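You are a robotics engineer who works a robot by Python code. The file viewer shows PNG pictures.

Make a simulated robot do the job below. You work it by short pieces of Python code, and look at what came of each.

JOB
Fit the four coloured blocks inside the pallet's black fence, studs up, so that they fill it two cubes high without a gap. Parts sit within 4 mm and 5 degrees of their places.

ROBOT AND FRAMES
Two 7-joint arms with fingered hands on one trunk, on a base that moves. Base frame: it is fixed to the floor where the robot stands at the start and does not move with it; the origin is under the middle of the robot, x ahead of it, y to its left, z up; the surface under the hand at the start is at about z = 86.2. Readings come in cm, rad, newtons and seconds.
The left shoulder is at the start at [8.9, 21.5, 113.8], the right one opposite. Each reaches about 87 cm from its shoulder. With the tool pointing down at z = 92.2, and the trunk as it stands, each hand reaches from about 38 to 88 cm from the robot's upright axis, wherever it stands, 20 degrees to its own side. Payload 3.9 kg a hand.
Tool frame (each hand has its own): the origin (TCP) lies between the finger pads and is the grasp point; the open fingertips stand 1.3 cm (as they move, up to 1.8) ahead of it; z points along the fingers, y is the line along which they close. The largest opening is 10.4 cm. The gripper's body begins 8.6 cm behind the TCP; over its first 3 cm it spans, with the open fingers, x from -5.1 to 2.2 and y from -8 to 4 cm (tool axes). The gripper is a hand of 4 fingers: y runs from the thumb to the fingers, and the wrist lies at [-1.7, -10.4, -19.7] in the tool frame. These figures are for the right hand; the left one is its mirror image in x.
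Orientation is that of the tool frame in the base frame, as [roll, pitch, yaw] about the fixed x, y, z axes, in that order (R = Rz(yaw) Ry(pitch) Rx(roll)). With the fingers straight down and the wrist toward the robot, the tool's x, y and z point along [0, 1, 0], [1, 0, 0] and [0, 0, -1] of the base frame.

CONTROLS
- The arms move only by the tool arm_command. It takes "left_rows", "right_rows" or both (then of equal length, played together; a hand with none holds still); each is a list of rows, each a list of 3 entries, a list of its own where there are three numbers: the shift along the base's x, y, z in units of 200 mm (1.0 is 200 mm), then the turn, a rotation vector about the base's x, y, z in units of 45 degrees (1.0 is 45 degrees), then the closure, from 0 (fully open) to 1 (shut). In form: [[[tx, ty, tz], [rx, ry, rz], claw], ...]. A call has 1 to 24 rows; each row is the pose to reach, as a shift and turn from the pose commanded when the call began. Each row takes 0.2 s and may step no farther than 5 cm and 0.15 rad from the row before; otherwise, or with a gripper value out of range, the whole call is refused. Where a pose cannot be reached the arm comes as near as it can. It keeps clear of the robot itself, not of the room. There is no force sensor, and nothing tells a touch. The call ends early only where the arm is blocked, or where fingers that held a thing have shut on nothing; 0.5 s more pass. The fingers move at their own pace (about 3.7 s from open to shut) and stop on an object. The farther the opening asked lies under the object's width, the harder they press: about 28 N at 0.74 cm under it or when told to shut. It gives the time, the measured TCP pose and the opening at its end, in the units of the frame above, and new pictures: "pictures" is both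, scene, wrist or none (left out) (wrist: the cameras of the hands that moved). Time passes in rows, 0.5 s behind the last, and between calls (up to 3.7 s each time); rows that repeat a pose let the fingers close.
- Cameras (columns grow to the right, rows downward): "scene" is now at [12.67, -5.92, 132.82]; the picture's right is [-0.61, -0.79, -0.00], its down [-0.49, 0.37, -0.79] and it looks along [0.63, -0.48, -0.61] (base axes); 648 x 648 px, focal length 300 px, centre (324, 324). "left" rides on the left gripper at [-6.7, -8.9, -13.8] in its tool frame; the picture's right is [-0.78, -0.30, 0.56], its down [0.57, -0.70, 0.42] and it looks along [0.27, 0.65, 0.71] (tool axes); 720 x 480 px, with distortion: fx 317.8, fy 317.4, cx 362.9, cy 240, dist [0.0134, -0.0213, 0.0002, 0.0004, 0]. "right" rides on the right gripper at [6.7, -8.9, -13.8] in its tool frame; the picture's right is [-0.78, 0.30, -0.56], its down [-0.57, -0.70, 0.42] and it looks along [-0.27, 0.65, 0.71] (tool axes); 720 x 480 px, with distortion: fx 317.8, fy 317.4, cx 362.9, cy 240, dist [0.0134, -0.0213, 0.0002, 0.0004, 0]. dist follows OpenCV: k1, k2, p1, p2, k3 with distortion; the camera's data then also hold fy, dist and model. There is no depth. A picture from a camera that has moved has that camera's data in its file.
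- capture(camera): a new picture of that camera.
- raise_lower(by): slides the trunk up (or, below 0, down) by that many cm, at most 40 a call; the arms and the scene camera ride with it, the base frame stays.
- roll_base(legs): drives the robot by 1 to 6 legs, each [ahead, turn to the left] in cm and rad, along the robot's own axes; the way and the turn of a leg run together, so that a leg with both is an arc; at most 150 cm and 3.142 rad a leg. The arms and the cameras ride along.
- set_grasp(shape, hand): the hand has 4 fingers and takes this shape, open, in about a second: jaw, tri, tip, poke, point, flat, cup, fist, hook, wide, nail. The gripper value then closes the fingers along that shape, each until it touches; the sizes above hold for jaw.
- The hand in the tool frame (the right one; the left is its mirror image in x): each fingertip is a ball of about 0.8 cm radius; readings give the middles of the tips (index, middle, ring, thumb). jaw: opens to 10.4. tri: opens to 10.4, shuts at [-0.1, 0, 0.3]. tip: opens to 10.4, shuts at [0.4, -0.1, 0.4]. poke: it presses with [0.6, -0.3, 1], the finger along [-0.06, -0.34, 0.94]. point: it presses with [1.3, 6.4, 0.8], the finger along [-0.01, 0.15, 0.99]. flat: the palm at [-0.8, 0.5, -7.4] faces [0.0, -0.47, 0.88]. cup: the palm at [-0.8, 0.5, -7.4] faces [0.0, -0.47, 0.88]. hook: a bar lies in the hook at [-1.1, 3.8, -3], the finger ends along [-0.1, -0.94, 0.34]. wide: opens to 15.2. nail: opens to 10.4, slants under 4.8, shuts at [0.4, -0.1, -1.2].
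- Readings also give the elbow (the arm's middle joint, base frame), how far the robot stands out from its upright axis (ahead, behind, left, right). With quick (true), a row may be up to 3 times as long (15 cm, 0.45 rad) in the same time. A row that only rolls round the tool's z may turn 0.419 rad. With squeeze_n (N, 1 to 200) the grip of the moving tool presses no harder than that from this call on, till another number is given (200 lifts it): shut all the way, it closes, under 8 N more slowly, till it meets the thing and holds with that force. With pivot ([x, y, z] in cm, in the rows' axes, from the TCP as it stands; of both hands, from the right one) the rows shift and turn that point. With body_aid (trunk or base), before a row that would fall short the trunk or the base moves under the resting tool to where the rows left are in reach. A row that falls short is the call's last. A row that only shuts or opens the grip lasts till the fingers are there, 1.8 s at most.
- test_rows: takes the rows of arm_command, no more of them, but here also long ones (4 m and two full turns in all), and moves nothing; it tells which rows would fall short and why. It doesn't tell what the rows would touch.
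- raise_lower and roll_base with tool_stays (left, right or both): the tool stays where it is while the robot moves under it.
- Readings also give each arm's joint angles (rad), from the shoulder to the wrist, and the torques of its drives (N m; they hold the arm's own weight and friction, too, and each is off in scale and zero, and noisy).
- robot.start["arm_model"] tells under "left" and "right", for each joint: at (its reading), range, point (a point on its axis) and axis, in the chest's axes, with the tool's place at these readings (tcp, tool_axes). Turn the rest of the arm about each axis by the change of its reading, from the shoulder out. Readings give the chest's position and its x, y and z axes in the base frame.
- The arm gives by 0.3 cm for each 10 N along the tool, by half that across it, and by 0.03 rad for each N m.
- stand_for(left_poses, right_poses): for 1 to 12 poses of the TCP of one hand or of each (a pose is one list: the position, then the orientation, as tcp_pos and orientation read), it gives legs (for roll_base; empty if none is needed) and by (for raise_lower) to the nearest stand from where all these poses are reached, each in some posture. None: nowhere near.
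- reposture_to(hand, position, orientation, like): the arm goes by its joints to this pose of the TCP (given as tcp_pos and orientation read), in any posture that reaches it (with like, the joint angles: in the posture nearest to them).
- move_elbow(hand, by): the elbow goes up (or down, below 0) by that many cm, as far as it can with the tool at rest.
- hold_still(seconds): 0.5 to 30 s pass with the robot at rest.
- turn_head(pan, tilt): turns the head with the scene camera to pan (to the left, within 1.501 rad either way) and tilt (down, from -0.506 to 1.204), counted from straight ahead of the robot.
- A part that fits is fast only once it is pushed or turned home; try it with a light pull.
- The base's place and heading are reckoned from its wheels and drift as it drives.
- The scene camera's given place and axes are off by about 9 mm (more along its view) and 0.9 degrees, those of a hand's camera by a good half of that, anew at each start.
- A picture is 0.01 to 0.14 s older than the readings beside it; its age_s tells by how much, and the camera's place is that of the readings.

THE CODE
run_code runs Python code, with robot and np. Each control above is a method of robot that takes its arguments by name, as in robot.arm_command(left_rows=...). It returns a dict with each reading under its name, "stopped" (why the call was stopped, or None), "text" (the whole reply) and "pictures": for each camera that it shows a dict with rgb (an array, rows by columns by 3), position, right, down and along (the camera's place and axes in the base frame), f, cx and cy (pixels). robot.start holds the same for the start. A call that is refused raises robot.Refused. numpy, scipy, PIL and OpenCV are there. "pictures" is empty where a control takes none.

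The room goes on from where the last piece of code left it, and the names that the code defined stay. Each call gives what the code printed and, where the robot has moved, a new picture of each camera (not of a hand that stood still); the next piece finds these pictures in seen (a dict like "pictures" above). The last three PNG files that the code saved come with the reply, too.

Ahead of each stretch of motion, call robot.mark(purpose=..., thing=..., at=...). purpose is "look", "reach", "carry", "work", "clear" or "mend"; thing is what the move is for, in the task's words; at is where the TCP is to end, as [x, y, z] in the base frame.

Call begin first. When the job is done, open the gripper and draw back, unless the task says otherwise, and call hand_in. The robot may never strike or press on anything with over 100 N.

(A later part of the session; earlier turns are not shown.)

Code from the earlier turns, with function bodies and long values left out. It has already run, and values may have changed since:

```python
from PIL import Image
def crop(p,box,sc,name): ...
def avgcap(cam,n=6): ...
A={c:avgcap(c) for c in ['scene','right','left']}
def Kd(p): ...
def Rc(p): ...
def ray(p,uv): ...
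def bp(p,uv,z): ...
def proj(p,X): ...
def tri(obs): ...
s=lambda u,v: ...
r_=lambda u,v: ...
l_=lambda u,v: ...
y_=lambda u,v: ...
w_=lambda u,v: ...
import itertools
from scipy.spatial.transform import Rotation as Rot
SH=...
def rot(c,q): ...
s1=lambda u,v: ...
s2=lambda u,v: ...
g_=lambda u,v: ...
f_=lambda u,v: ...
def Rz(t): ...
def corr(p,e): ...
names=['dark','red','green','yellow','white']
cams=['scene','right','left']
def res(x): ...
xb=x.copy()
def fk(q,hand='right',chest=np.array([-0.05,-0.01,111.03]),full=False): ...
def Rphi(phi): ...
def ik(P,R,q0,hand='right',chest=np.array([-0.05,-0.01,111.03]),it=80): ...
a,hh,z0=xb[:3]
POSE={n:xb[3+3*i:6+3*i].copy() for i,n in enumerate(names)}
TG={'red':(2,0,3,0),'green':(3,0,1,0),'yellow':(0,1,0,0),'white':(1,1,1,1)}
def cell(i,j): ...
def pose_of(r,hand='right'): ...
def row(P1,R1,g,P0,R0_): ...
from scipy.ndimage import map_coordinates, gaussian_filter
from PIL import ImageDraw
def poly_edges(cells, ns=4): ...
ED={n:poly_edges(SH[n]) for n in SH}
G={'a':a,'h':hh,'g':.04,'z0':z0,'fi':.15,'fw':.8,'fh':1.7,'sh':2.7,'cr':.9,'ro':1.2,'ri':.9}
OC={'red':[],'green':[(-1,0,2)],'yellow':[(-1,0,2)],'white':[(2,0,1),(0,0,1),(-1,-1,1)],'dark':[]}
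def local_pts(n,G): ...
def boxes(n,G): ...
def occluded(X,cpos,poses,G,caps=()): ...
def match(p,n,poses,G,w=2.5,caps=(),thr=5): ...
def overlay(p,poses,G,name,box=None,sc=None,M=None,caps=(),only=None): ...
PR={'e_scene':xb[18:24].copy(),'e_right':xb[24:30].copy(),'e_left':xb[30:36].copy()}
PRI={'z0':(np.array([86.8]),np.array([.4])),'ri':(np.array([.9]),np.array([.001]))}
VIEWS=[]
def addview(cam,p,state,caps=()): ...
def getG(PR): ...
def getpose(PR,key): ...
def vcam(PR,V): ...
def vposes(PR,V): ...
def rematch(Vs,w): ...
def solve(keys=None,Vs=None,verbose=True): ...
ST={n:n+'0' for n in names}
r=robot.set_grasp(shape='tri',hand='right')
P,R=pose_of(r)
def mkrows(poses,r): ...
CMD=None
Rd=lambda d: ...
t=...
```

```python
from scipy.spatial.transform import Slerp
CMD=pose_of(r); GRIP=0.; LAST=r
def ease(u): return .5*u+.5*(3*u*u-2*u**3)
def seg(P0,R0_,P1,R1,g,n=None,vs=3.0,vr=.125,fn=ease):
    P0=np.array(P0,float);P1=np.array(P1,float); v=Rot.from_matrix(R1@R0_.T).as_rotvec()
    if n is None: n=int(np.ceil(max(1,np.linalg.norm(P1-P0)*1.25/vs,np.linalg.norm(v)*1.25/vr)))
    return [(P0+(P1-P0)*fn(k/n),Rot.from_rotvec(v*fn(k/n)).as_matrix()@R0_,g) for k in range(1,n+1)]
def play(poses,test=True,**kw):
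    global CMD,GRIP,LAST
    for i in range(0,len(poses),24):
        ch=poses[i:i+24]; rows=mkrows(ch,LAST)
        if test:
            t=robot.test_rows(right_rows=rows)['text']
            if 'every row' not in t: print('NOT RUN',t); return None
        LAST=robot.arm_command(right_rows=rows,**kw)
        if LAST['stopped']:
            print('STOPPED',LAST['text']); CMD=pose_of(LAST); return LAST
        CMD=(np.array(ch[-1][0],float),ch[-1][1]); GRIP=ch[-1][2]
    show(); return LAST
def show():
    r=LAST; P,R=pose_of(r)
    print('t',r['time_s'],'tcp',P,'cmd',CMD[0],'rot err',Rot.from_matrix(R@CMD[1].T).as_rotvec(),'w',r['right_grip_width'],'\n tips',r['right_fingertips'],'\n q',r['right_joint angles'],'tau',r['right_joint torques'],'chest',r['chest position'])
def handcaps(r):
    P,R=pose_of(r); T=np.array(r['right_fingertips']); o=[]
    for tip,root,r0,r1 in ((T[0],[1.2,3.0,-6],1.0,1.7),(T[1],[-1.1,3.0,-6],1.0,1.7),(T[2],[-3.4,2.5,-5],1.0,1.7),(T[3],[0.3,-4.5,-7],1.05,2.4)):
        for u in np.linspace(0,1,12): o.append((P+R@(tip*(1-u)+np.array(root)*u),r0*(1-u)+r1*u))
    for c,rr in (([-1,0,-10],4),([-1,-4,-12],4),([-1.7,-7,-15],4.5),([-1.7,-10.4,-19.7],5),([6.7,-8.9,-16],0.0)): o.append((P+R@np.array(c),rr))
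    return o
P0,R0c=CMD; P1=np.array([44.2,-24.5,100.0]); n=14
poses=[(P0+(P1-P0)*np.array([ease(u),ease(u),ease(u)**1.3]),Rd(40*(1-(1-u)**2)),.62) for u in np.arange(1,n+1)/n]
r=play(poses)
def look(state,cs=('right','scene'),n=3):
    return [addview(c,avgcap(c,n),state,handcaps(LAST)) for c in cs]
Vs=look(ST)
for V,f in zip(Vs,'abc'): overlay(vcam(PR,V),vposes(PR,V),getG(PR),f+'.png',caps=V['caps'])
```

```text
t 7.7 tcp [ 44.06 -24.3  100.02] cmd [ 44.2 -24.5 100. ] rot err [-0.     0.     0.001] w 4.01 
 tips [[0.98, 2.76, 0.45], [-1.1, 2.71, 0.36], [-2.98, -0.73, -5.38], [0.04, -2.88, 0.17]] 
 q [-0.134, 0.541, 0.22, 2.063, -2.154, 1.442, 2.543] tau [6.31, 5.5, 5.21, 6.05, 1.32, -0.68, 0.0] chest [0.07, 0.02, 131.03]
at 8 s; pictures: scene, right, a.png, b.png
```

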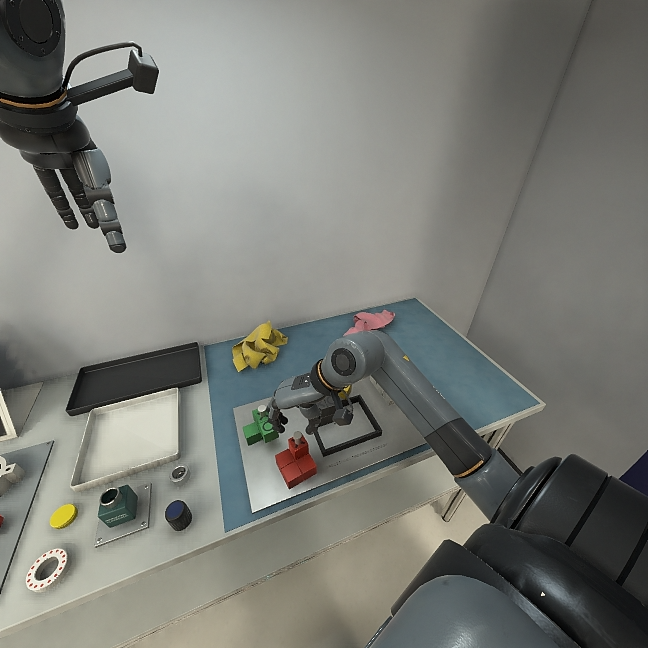

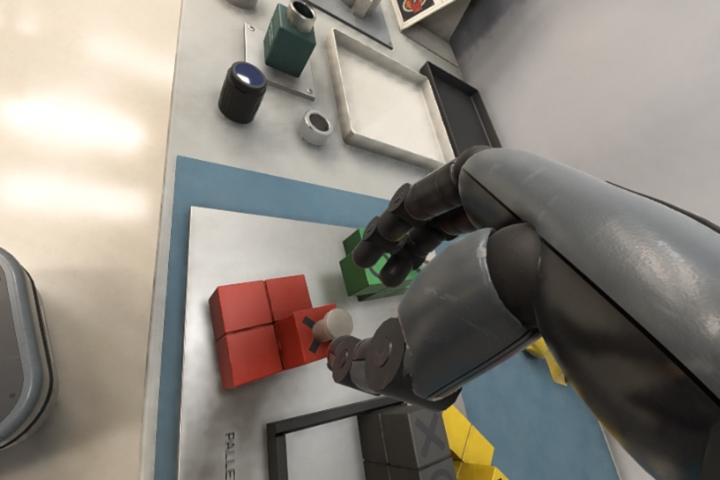

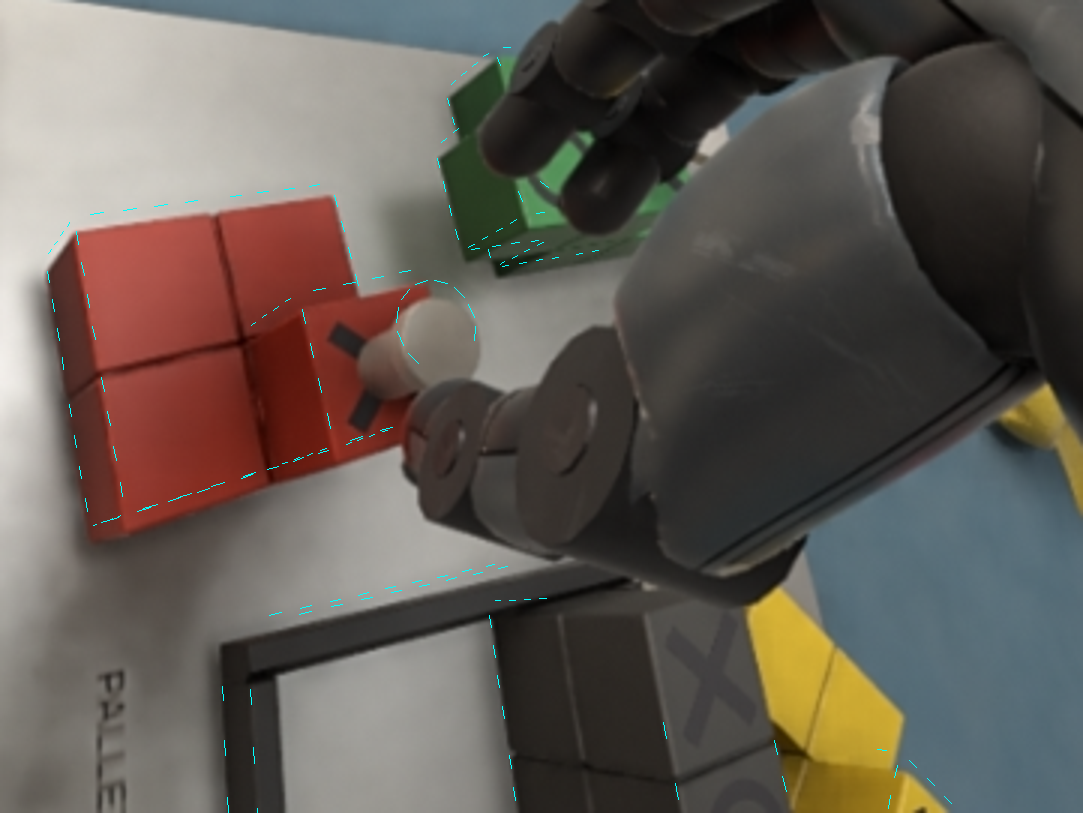

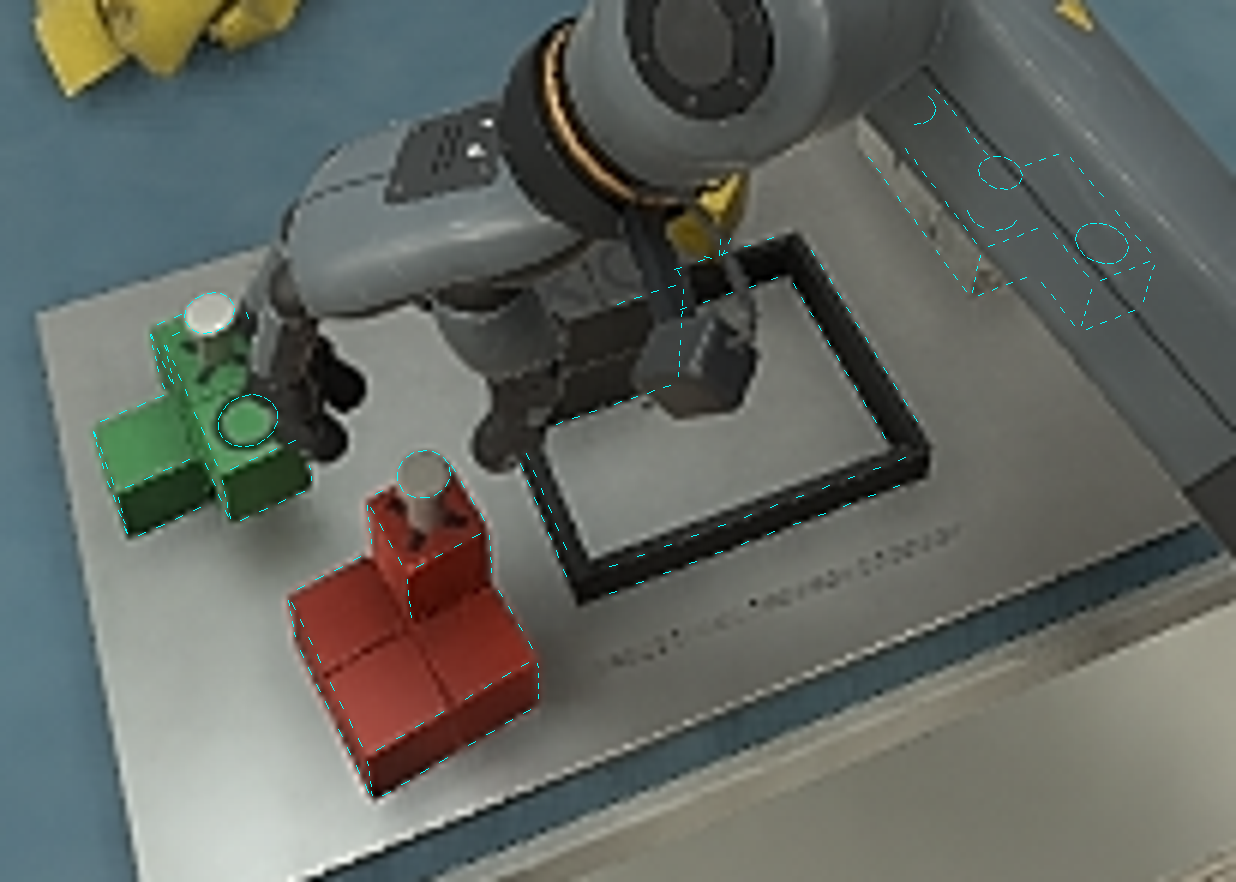

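```python
Vs[1]['skip']=('white','yellow')
for w in (8,5,3,1.5):
    rematch(Vs[:1],w); rematch(Vs[1:],1.5); solve(verbose=(w==1.5))
print([PR[V['k']] for V in VIEWS])
def tipov(V,r,name,half=70,sc=8):
    p=vcam(PR,V); P,R=pose_of(r); T=np.array(r['right_fingertips'])@R.T+P; c=proj(p,P)[0].astype(int)
    box=(c[0]-half,c[1]-half,c[0]+half,c[1]+half); overlay(p,vposes(PR,V),getG(PR),name,box,sc,caps=V['caps'])
    im=Image.open(name); D=ImageDraw.Draw(im)
    for t in T[[0,1,3]]:
        v=t-p['position']; v/=np.linalg.norm(v); e1=np.cross(v,[0,0,1]); e1/=np.linalg.norm(e1); e2=np.cross(v,e1); th=np.linspace(0,6.29,40)
        u=(proj(p,t+.8*(np.outer(np.cos(th),e1)+np.outer(np.sin(th),e2)))-box[:2]+.5)*sc; D.line([tuple(z) for z in u],fill=(255,0,255))
    im.save(name); return box
print(tipov(Vs[0],LAST,'a.png',90,6),tipov(Vs[1],LAST,'b.png',40,12))
```

```text
res [(480, 0.15), (471, 0.16), (73, 0.21), (470, 0.11), (51, 0.15), (102, 0.19), (183, 0.1)]
e_scene [ 0.497 -0.411  0.374  0.01   0.013  0.006] +- [0.154 0.185 0.166 0.002 0.003 0.002]
e_right [ 0.244 -0.025  0.697 -0.015 -0.012 -0.003] +- [0.136 0.134 0.176 0.002 0.002 0.002]
e_left [ 0.066  0.085  0.424 -0.003 -0.01   0.001] +- [0.174 0.169 0.193 0.003 0.003 0.003]
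a [3.389] +- [0.012]
h [3.337] +- [0.014]
g [0.063] +- [0.005]
z0 [87.299] +- [0.221]
fi [0.064] +- [0.02]
fw [0.767] +- [0.027]
fh [1.893] +- [0.05]
sh [2.5] +- [0.019]
cr [0.914] +- [0.008]
ro [1.298] +- [0.015]
ri [0.9] +- [0.001]
dark0 [ 39.929 -41.997  -0.296] +- [0.151 0.14  0.004]
red0 [ 44.349 -24.716  -0.132] +- [0.148 0.136 0.004]
green0 [ 54.998 -22.199  -0.172] +- [0.174 0.157 0.004]
yellow0 [ 53.378 -41.526   0.458] +- [0.176 0.163 0.005]
white0 [ 42.75  -53.67   -0.267] +- [0.17  0.16  0.004]
[array([-0.006,  0.006, -0.018, -0.   ,  0.   ,  0.   ]), array([ 0.015,  0.02 , -0.012, -0.001, -0.001,  0.   ]), array([ 0.028,  0.015, -0.03 , -0.001,  0.001, -0.   ]), array([ 0.01 , -0.006,  0.016,  0.   ,  0.   ,  0.   ]), array([-0.025, -0.012,  0.037,  0.001, -0.001,  0.   ]), array([-0.005, -0.021,  0.024,  0.001, -0.   , -0.   ]), array([ 0.002, -0.005,  0.004,  0.   ,  0.   , -0.   ])]
(np.int64(275), np.int64(212), np.int64(455), np.int64(392)) (np.int64(255), np.int64(386), np.int64(335), np.int64(466))
at 8 s; pictures: a.png, b.png
```

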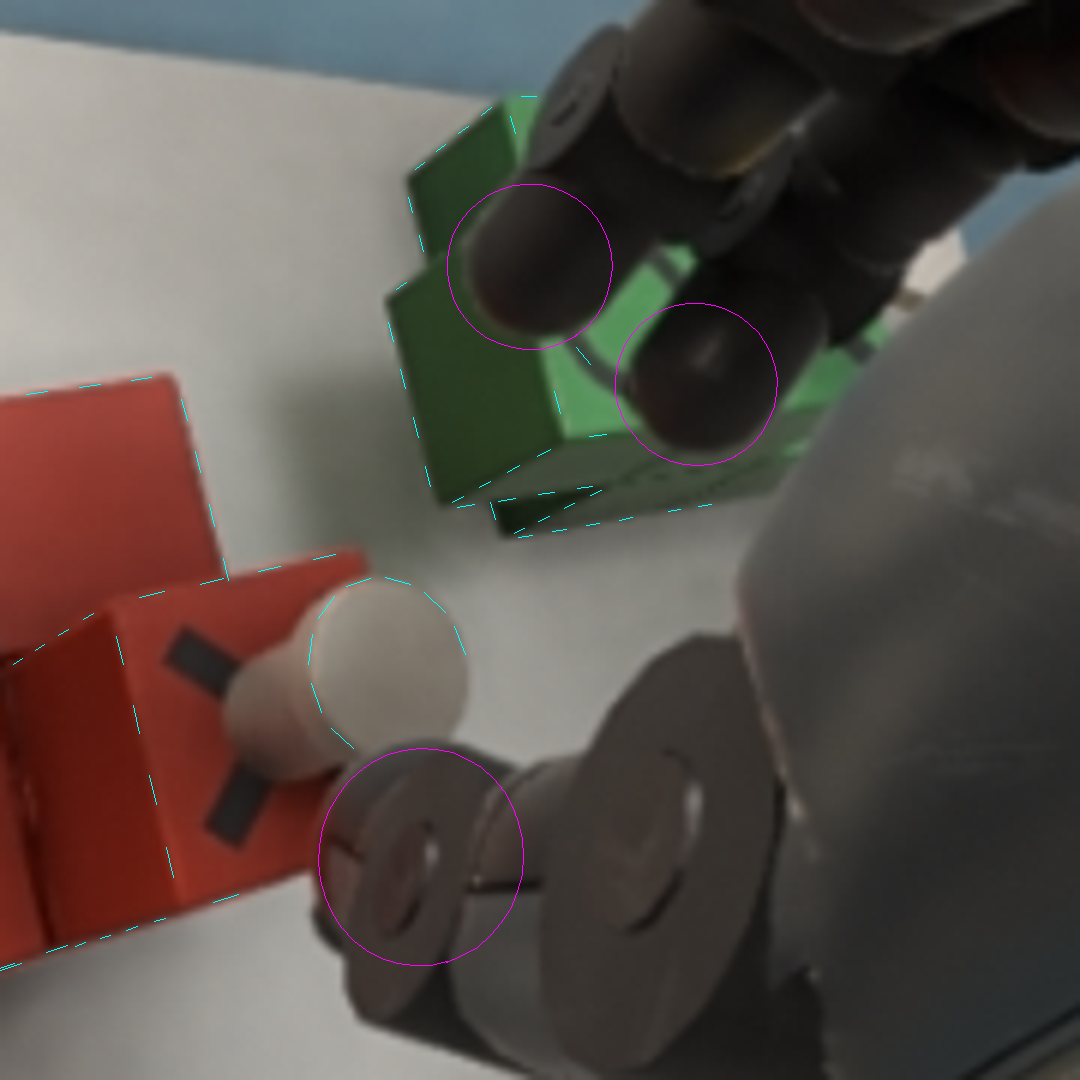

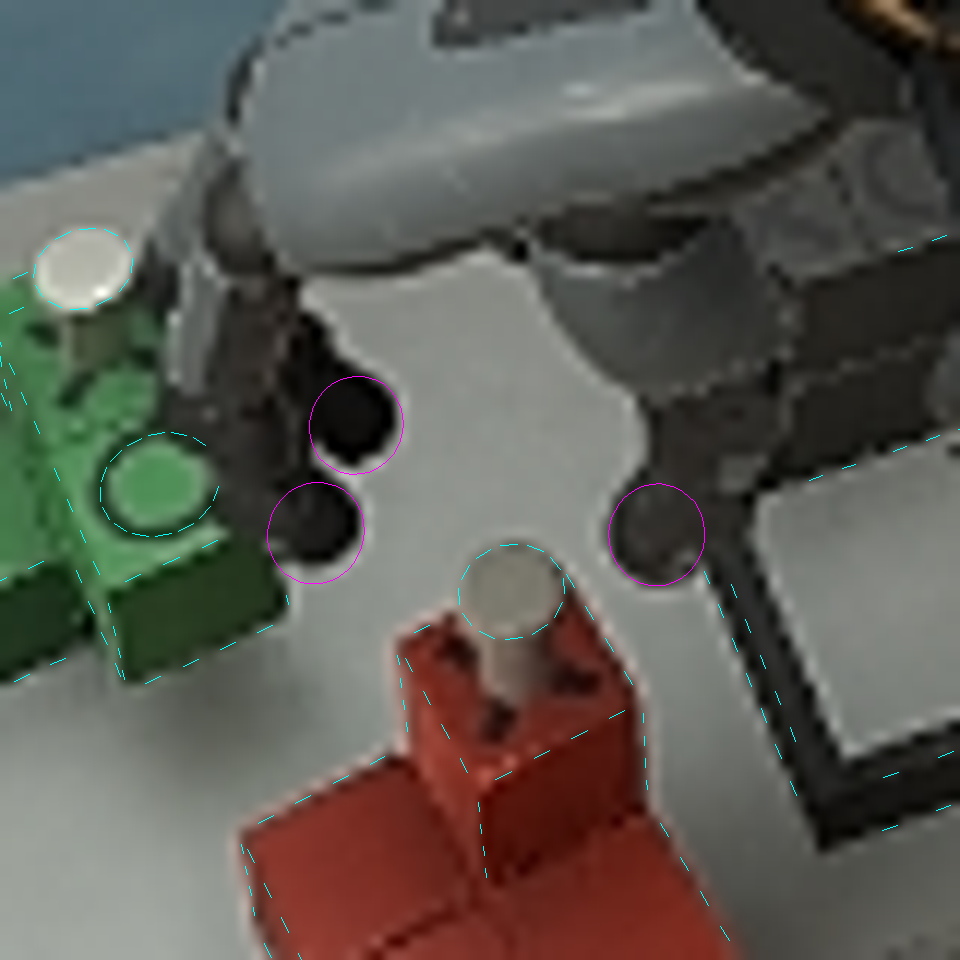

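```python
import inspect
def solve(keys=None,Vs=None,verbose=True,its=4):
    Vs=VIEWS if Vs is None else Vs; keys=list(PR) if keys is None else keys
    sl={};o=0
    for k in keys: sl[k]=slice(o,o+len(PR[k])); o+=len(PR[k])
    LP={}
    def vres(Q,V):
        g=getG(Q); gk=tuple(g.values())
        if gk not in LP: LP[gk]={n:local_pts(n,g)[0] for n in SH}
        p=vcam(Q,V); o=[np.zeros(0)]
        for n,(I,U,N) in V['M'].items():
            if len(I)==0: continue
            t,R=getpose(Q,V['state'][n]); o.append(((proj(p,LP[gk][n][I]@R.T+t)-U)*N).sum(1))
        for X,uv,sg in V.get('pts',()): o.append((proj(p,X)[0]-uv)*.6/sg)
        return np.concatenate(o)
    for it in range(its):
        Hs=np.eye(o)*1e-3; b=np.zeros(o); rr=[]
        for V in Vs:
            r=vres(PR,V); rr.append(r); wt=1/(1+(r/.6)**2)/.6**2; cols=[];J=[]
            for k in list(G)+['e_'+V['cam'],V['k']]+list(V['state'].values()):
                if k not in sl: continue
                for i in range(len(PR[k])):
                    Q=dict(PR); Q[k]=PR[k].copy(); Q[k][i]+=1e-5; J.append((vres(Q,V)-r)/1e-5); cols.append(sl[k].start+i)
            if not cols or len(r)==0: continue
            J=np.array(J); Hs[np.ix_(cols,cols)]+=(J*wt)@J.T; b[cols]+=(J*wt)@r
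        for k in keys:
            if k in PRI:
                m,s_=PRI[k]; ii=np.arange(sl[k].start,sl[k].stop); Hs[ii,ii]+=1/s_**2; b[ii]+=(PR[k]-m)/s_**2
        dx=-np.linalg.solve(Hs,b)
        for k in keys: PR[k]=PR[k]+dx[sl[k]]
    sd=np.sqrt(np.diag(np.linalg.inv(Hs)))
    if verbose:
        print('res',[(len(r),round(float(np.median(np.abs(r))),2)) for r in rr if len(r)][-6:])
        for k in keys:
            if not(k[0]=='v') and (verbose is True or k in verbose): print(k,PR[k],'+-',sd[sl[k]])
P,R=pose_of(LAST); T=np.array(LAST['right_fingertips'])@R.T+P
Vs[0]['pts']=[(T[0],np.array([538,263])/6+[275,212]-.5,1.2),(T[1],np.array([703,380])/6+[275,212]-.5,1.2)]
Vs[1]['pts']=[(T[i],np.array(u)/12+[255,386]-.5,.5) for i,u in ((0,(318,523)),(1,(354,418)),(3,(655,530)))]
solve(verbose=['a','h','z0','red0','dark0','e_right','e_scene'])
SOFF=np.array([-.1,.2,0])
def grasp_pos(n,key,R):
    t,_=getpose(PR,key); return t+[0,0,(1 if n=='white' else 2)*PR['h'][0]+1.55]-R@SOFF
Pg=grasp_pos('red','red0',CMD[1]); off=CMD[0]-P; print(Pg,off)
r=play(seg(*CMD,Pg+off,CMD[1],.66,n=4))
Vs=look(ST); Vs[1]['skip']=('white','yellow')
for w in (3,1.5):
    rematch(Vs,w); solve(verbose=['a','h','z0','red0','dark0','e_right','e_scene'] if w==1.5 else False)
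P,R=pose_of(LAST); print('want',grasp_pos('red','red0',R),'is',P,PR[Vs[0]['k']])
tipov(Vs[0],LAST,'a.png',90,6)
```

```text
res [(471, 0.16), (73, 0.21), (470, 0.11), (51, 0.15), (106, 0.19), (189, 0.1)]
e_scene [ 0.518 -0.317  0.404  0.01   0.013  0.006] +- [0.129 0.118 0.138 0.002 0.002 0.002]
e_right [ 0.173  0.014  0.74  -0.015 -0.012 -0.004] +- [0.068 0.067 0.124 0.002 0.002 0.002]
a [3.389] +- [0.01]
h [3.338] +- [0.014]
z0 [87.204] +- [0.137]
dark0 [ 39.894 -41.985  -0.296] +- [0.097 0.066 0.003]
red0 [ 44.313 -24.705  -0.132] +- [0.091 0.039 0.003]
[ 44.096 -24.756  95.43 ] [ 0.14 -0.2  -0.02]
t 9.0 tcp [ 44.02 -24.94  95.26] cmd [ 44.236 -24.956  95.41 ] rot err [-0.     0.     0.001] w 3.31 
 tips [[0.93, 2.56, 0.46], [-1.07, 2.58, 0.41], [-2.98, -0.73, -5.38], [0.04, -2.59, 0.27]] 
 q [-0.188, 0.51, 0.183, 1.983, -2.175, 1.335, 2.447] tau [6.8, 5.32, 4.58, 6.19, 1.22, -0.6, 0.0] chest [0.04, 0.01, 131.03]
res [(470, 0.12), (51, 0.16), (106, 0.19), (189, 0.1), (58, 0.12), (158, 0.11)]
e_scene [ 0.498 -0.324  0.485  0.01   0.013  0.006] +- [0.124 0.114 0.126 0.002 0.002 0.002]
e_right [ 0.147 -0.021  0.791 -0.015 -0.013 -0.004] +- [0.056 0.061 0.118 0.002 0.001 0.002]
a [3.386] +- [0.009]
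h [3.337] +- [0.012]
z0 [87.184] +- [0.13]
dark0 [ 39.926 -41.977  -0.295] +- [0.093 0.061 0.003]
red0 [ 44.34  -24.706  -0.131] +- [0.087 0.039 0.003]
want [ 44.123 -24.758  95.408] is [ 44.02 -24.94  95.26] [-0.031 -0.047 -0.006  0.001 -0.    -0.   ]
at 9 s; pictures: scene, right, a.png
```

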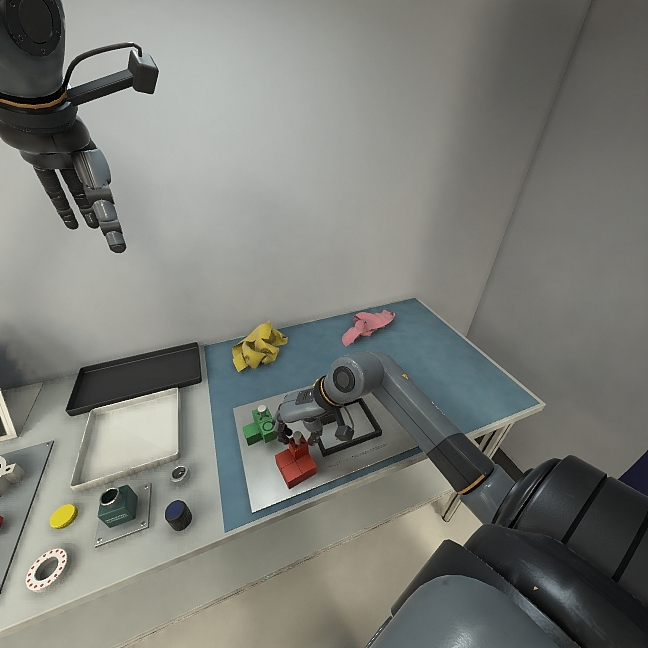

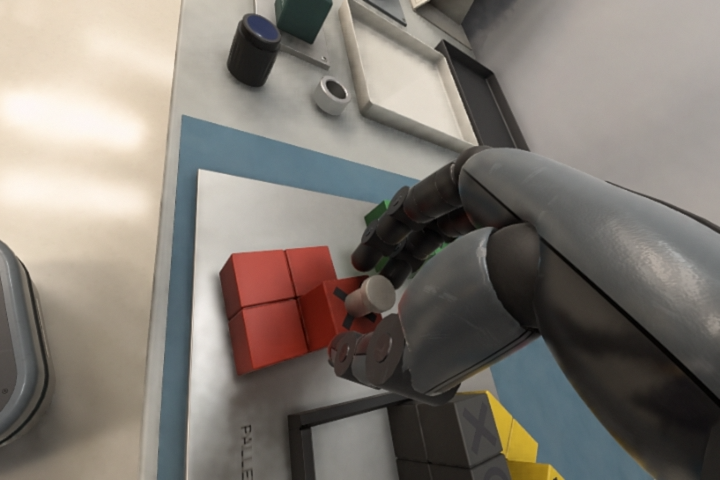

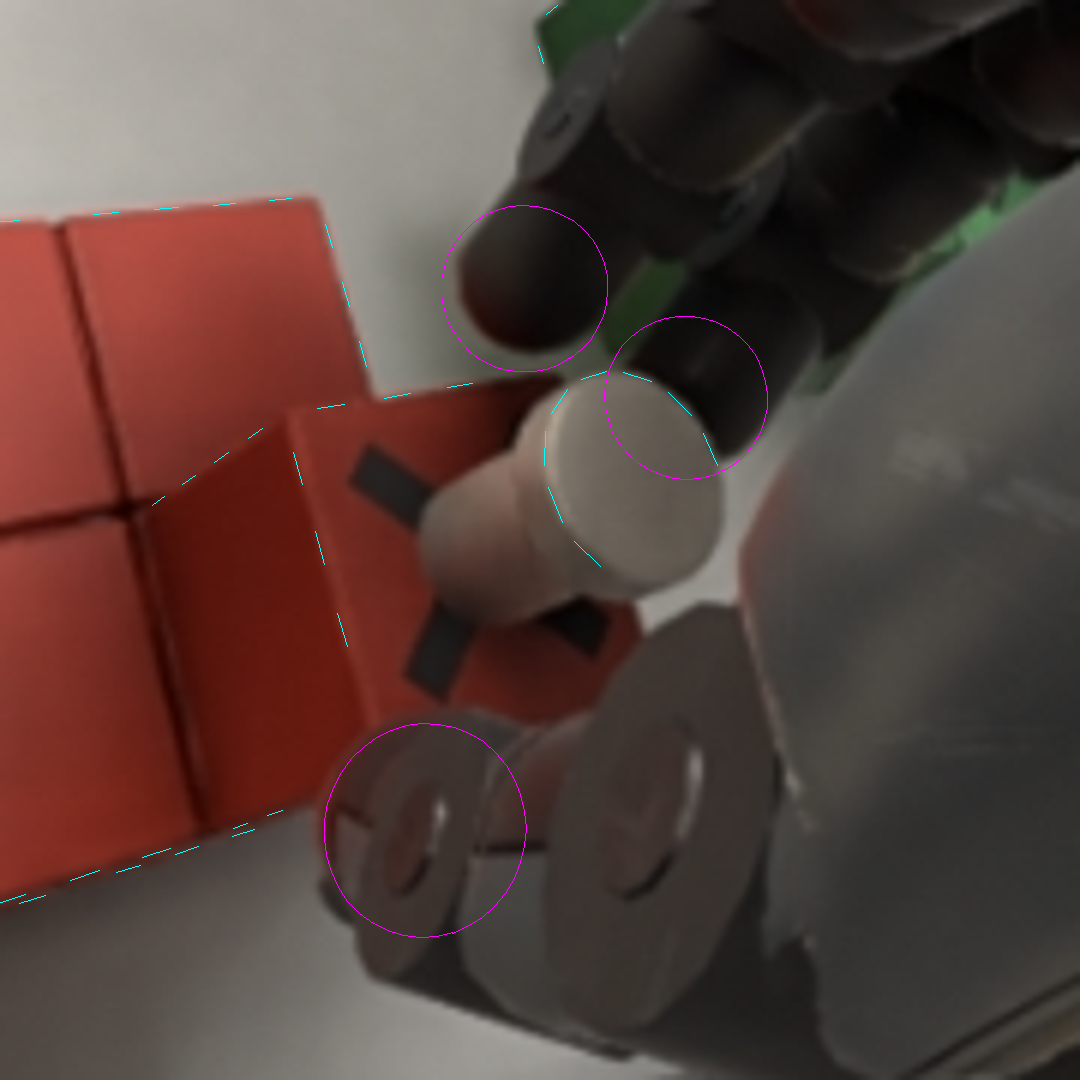

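```python
r=play([(CMD[0]+[.08,.15,.05],CMD[1],.75),(CMD[0]+[.08,.15,.05],CMD[1],1.0)],squeeze_n=15)
def held(n,init=None,ws=(6,4,2.5,1.5),cs=('right','scene'),pic=True,skip=None):
    key=n+'_%d'%len(VIEWS); t,Rb=init
    yaw=np.arctan2(Rb[1,0],Rb[0,0]); tl=Rot.from_matrix(Rb@Rz(-yaw)).as_rotvec()
    PR[key]=np.r_[t,yaw,tl[:2]]; PRI[key]=(PR[key].copy(),np.array([1,1,1,.2,.2,.2])); st=dict(ST); st[n]=key
    Vs=look(st,cs)
    for V in Vs:
        if V['cam']=='scene': V['caps']=list(V['caps'])+armcaps(LAST)
    for w in ws:
        for V in Vs: rematch([V],w if V['cam']=='right' else max(1.5,w/2.5))
        solve([key]+[V['k'] for V in Vs],Vs,verbose=(w==ws[-1]))
    P,R=pose_of(LAST); t,Rb=getpose(PR,key); top=t+Rb@[0,0,(1 if n=='white' else 2)*PR['h'][0]]
    print('stud foot in tool',R.T@(top-P),'tilt deg',np.degrees(PR[key][4:]),'view corr',PR[Vs[0]['k']])
    if pic:
        for V,f in zip(Vs,'abc'): overlay(vcam(PR,V),vposes(PR,V),getG(PR),f+'.png',caps=V['caps'],only=(n,'dark'))
    return key,Vs,(R.T@(t-P),R.T@Rb)
def armcaps(r):
    P,R=pose_of(r); w=P+R@[-1.7,-10.4,-19.7]; e=np.array(r['right_elbow'])
    return [(w+(e-w)*u,6) for u in np.linspace(0,1,12)]+[(P+R@[6.7,-9.5,-15],3.2),(P+R@[3,-9.5,-16],2.5)]
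def inhand(H,pose=None):
    P,R=pose_of(LAST) if pose is None else pose; return P+R@H[0],R@H[1]
key,Vs,HH=held('red',getpose(PR,'red0'))
```

```text
t 11.3 tcp [ 44.21 -24.83  95.39] cmd [ 44.316 -24.806  95.46 ] rot err [ 0.001 -0.001  0.001] w 0.62 
 tips [[0.79, 0.85, 0.42], [-1.13, 0.99, 0.4], [-2.98, -0.73, -6.06], [-0.03, -1.1, 0.15]] 
 q [-0.185, 0.51, 0.182, 1.983, -2.176, 1.335, 2.45] tau [6.32, 5.27, 4.91, 6.67, 1.43, -0.7, 0.07] chest [0.04, 0.01, 131.02]
res [(54, 0.11), (119, 0.11)]
red_9 [ 44.305 -24.717  87.114  -0.148   0.011   0.007] +- [0.031 0.031 0.06  0.004 0.005 0.004]
stud foot in tool [-0.064  0.131  1.603] tilt deg [0.652 0.421] view corr [-0.018  0.011  0.    -0.    -0.     0.   ]
at 11 s; pictures: scene, right, a.png, b.png
```

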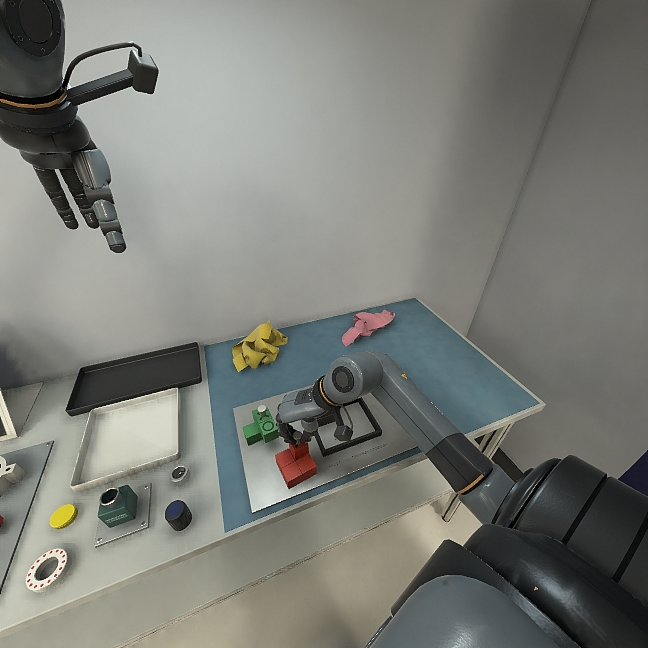

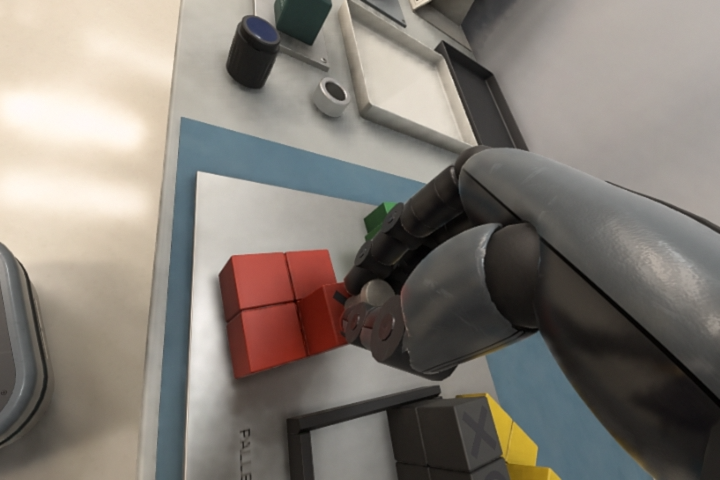

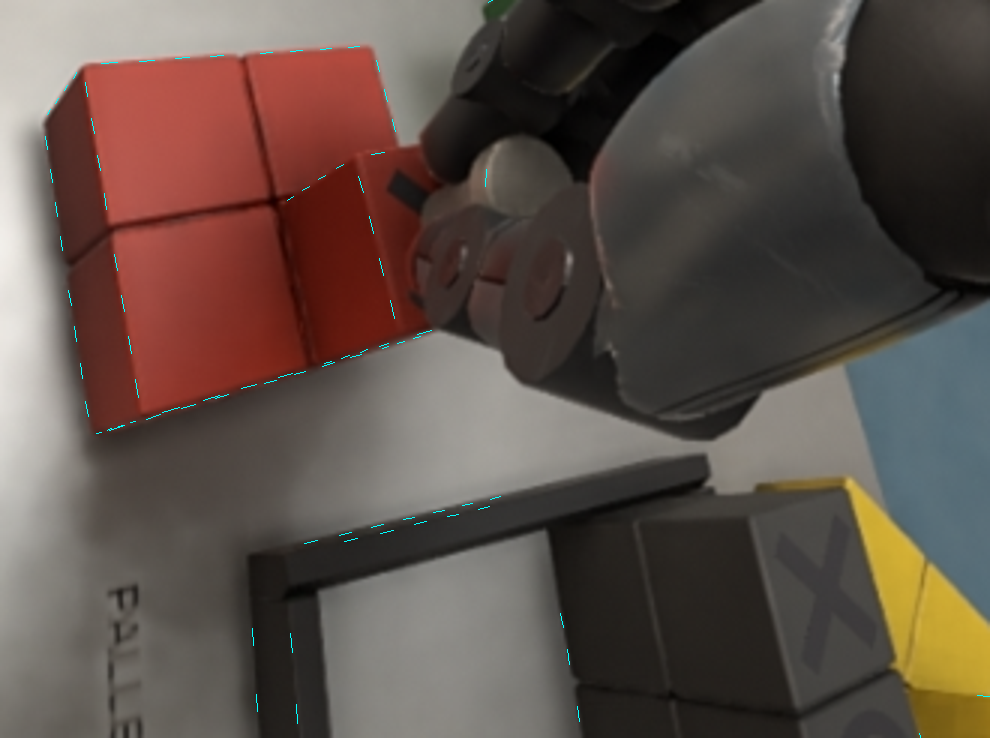

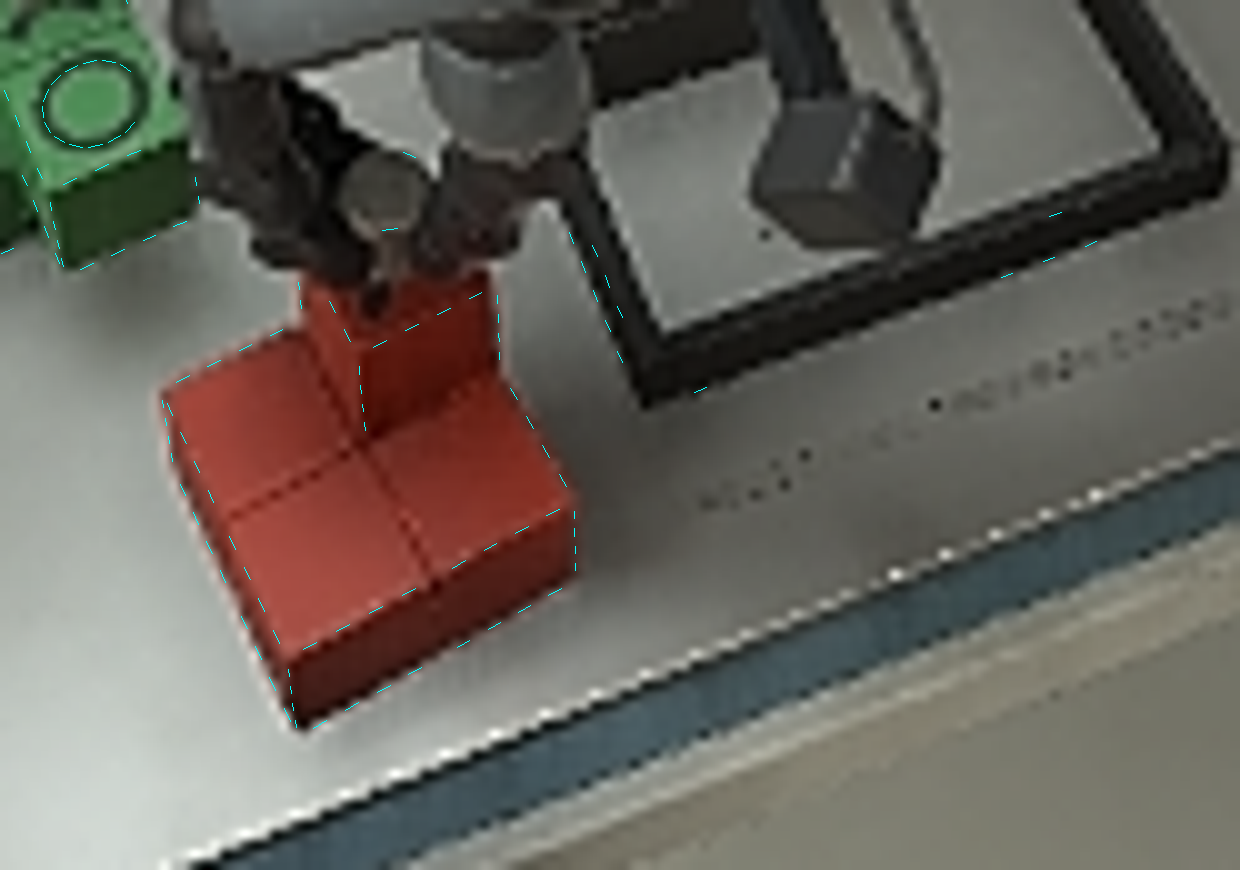

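```python
def target(n,du=0,dv=0,dz=0,dyaw=0):
    q,i,j,k=TG[n]; t,Rp=getpose(PR,'dark0'); a=PR['a'][0]
    return t+Rp@[i*a+du,j*a+dv,k*PR['h'][0]+dz],Rp@Rz(q*np.pi/2+dyaw)
def tool_for(H,T): R=T[1]@H[1].T; return T[0]-R@H[0],R
robot.mark(purpose="carry",thing="red block",at=[float(z) for z in tool_for(HH,target('red'))[0]])
r=play(seg(*CMD,CMD[0]+[0,0,3.5],CMD[1],1.0,n=4))
key,Vs,HH=held('red',inhand(HH))
```

```text
t 12.4 tcp [ 44.25 -24.77  98.95] cmd [ 44.316 -24.806  98.96 ] rot err [-0.     0.     0.001] w 0.56 
 tips [[0.79, 0.85, 0.42], [-1.13, 0.99, 0.4], [-3.04, -0.53, -6.39], [-0.03, -1.1, 0.15]] 
 q [-0.147, 0.541, 0.216, 2.039, -2.152, 1.414, 2.517] tau [8.0, 6.44, 5.14, 6.97, 1.65, -0.69, 0.13] chest [0.08, 0.0, 131.02]
res [(69, 0.12), (119, 0.12)]
red_11 [ 44.334 -25.241  90.616  -0.177  -0.044   0.008] +- [0.031 0.033 0.062 0.004 0.006 0.004]
stud foot in tool [-0.227 -0.009  1.667] tilt deg [-2.502  0.464] view corr [ 0.089 -0.122  0.034  0.002  0.001 -0.001]
at 12 s; pictures: scene, right, a.png, b.png
```

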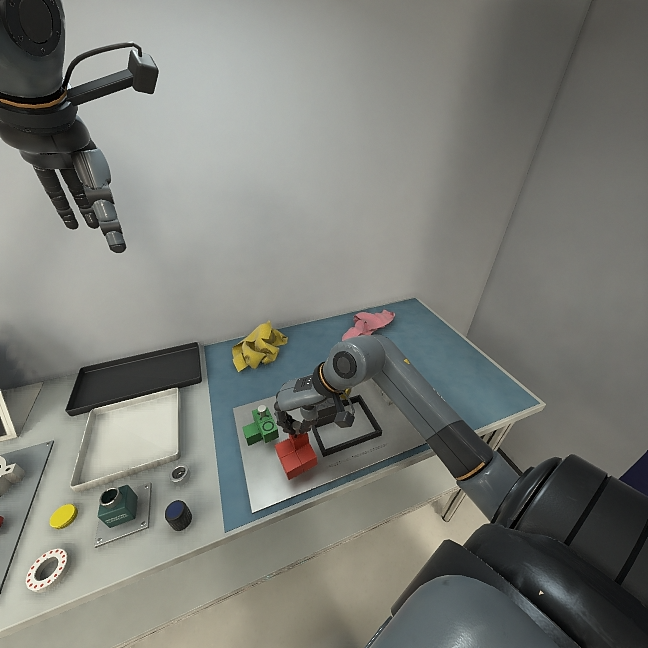

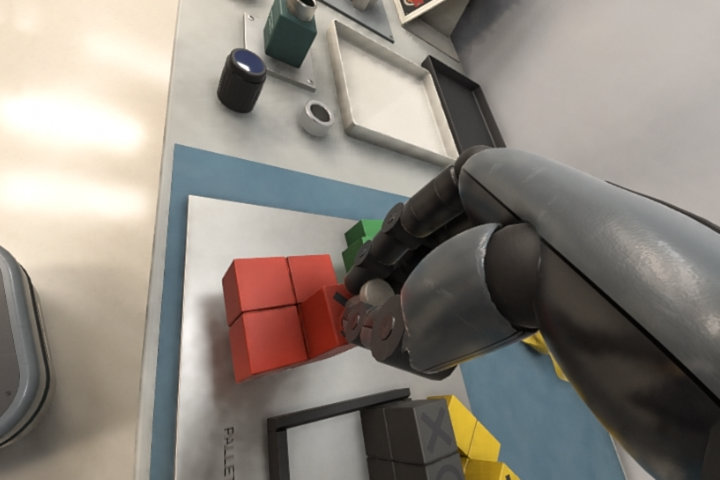

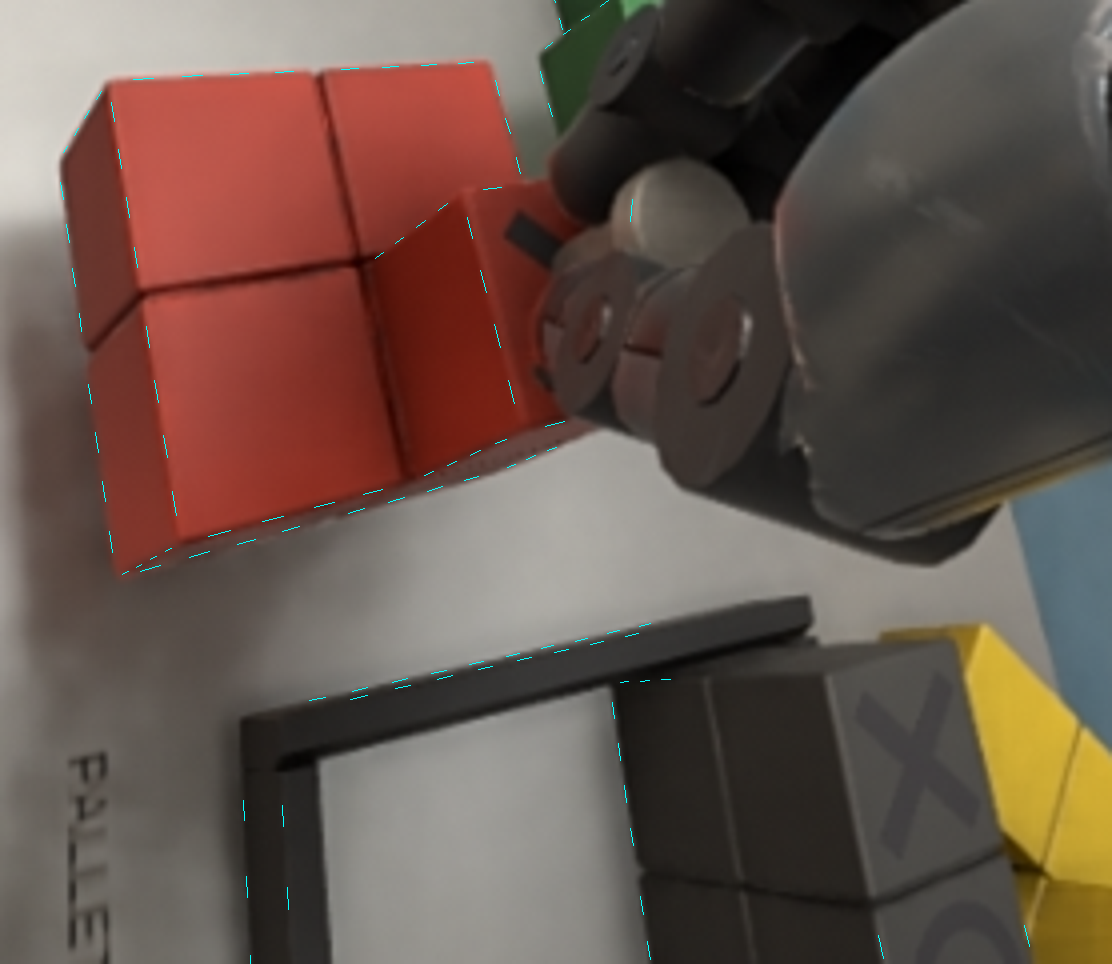

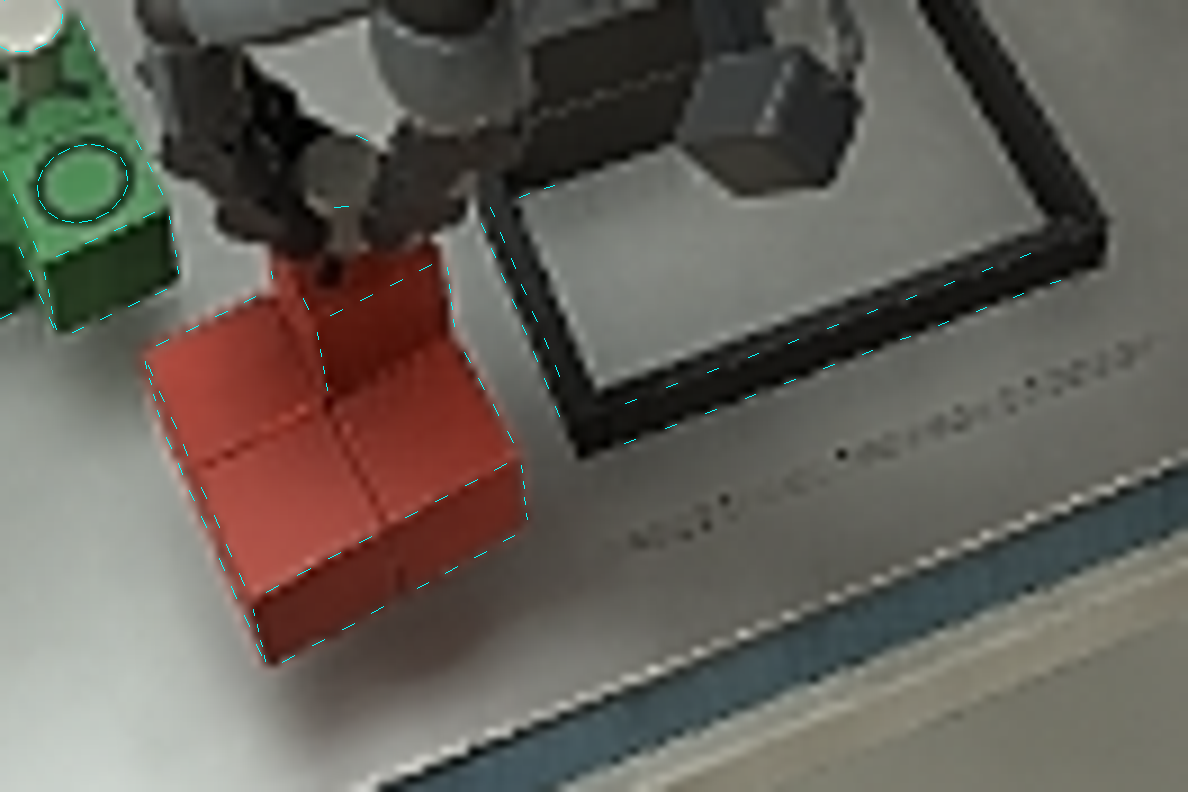

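```python
def addview(cam,p,state,caps=()):
    k='v%d'%len(VIEWS); PR[k]=np.zeros(6); PRI[k]=(np.zeros(6),np.array([.08,.08,.08,.0012,.0012,.0012]))
    p=dict(p); p['sm']=gaussian_filter(np.asarray(p['rgb'],float),(.5,.5,0))
    VIEWS.append({'cam':cam,'p':p,'state':dict(state),'k':k,'caps':caps,'M':{},'r':LAST,'cmd':CMD}); return VIEWS[-1]
for V in VIEWS: PRI[V['k']]=(np.zeros(6),np.array([.08,.08,.08,.0012,.0012,.0012]))
P1,R1=tool_for(HH,target('red',du=-1.0,dz=3.3)); P0,R0c=CMD
v=Rot.from_matrix(R1@R0c.T).as_rotvec(); print(P1,v)
n=24; wts=np.r_[.5,.8,np.ones(20),.8,.5]; us=np.cumsum(wts)/wts.sum()
poses=[(P0+(P1-P0)*ease(u)+np.array([-.6,0,.8])*np.sin(np.pi*u),Rot.from_rotvec(v*u).as_matrix()@R0c,1.0) for u in us]
r=play(poses)
key,Vs,HH2=held('red',inhand(HH))
print('slip',np.degrees(Rot.from_matrix(HH2[1]@HH[1].T).as_rotvec()))
```

```text
[ 42.064 -32.092  98.83 ] [0.015 0.065 3.024]
t 17.7 tcp [ 41.99 -32.09  98.68] cmd [ 42.064 -32.092  98.83 ] rot err [ 0.001  0.002 -0.004] w 0.55 
 tips [[0.79, 0.85, 0.42], [-1.13, 0.99, 0.4], [-2.97, -0.42, -6.46], [-0.03, -1.1, 0.15]] 
 q [1.087, 1.244, -1.382, 1.635, -1.609, 1.881, 0.056] tau [14.91, 7.7, 8.66, 0.16, 0.9, 1.14, 0.05] chest [0.08, -0.03, 131.03]
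res [(280, 0.28), (316, 0.13)]
red_13 [ 41.725 -31.71   90.546   2.83    0.025  -0.008] +- [0.022 0.023 0.043 0.004 0.005 0.004]
stud foot in tool [-0.392  0.1    1.457] tilt deg [ 1.42  -0.462] view corr [ 0.179 -0.038  0.241 -0.001  0.002 -0.001]
slip [ 1.186 -0.844  0.748]
at 18 s; pictures: scene, right, a.png, b.png
```

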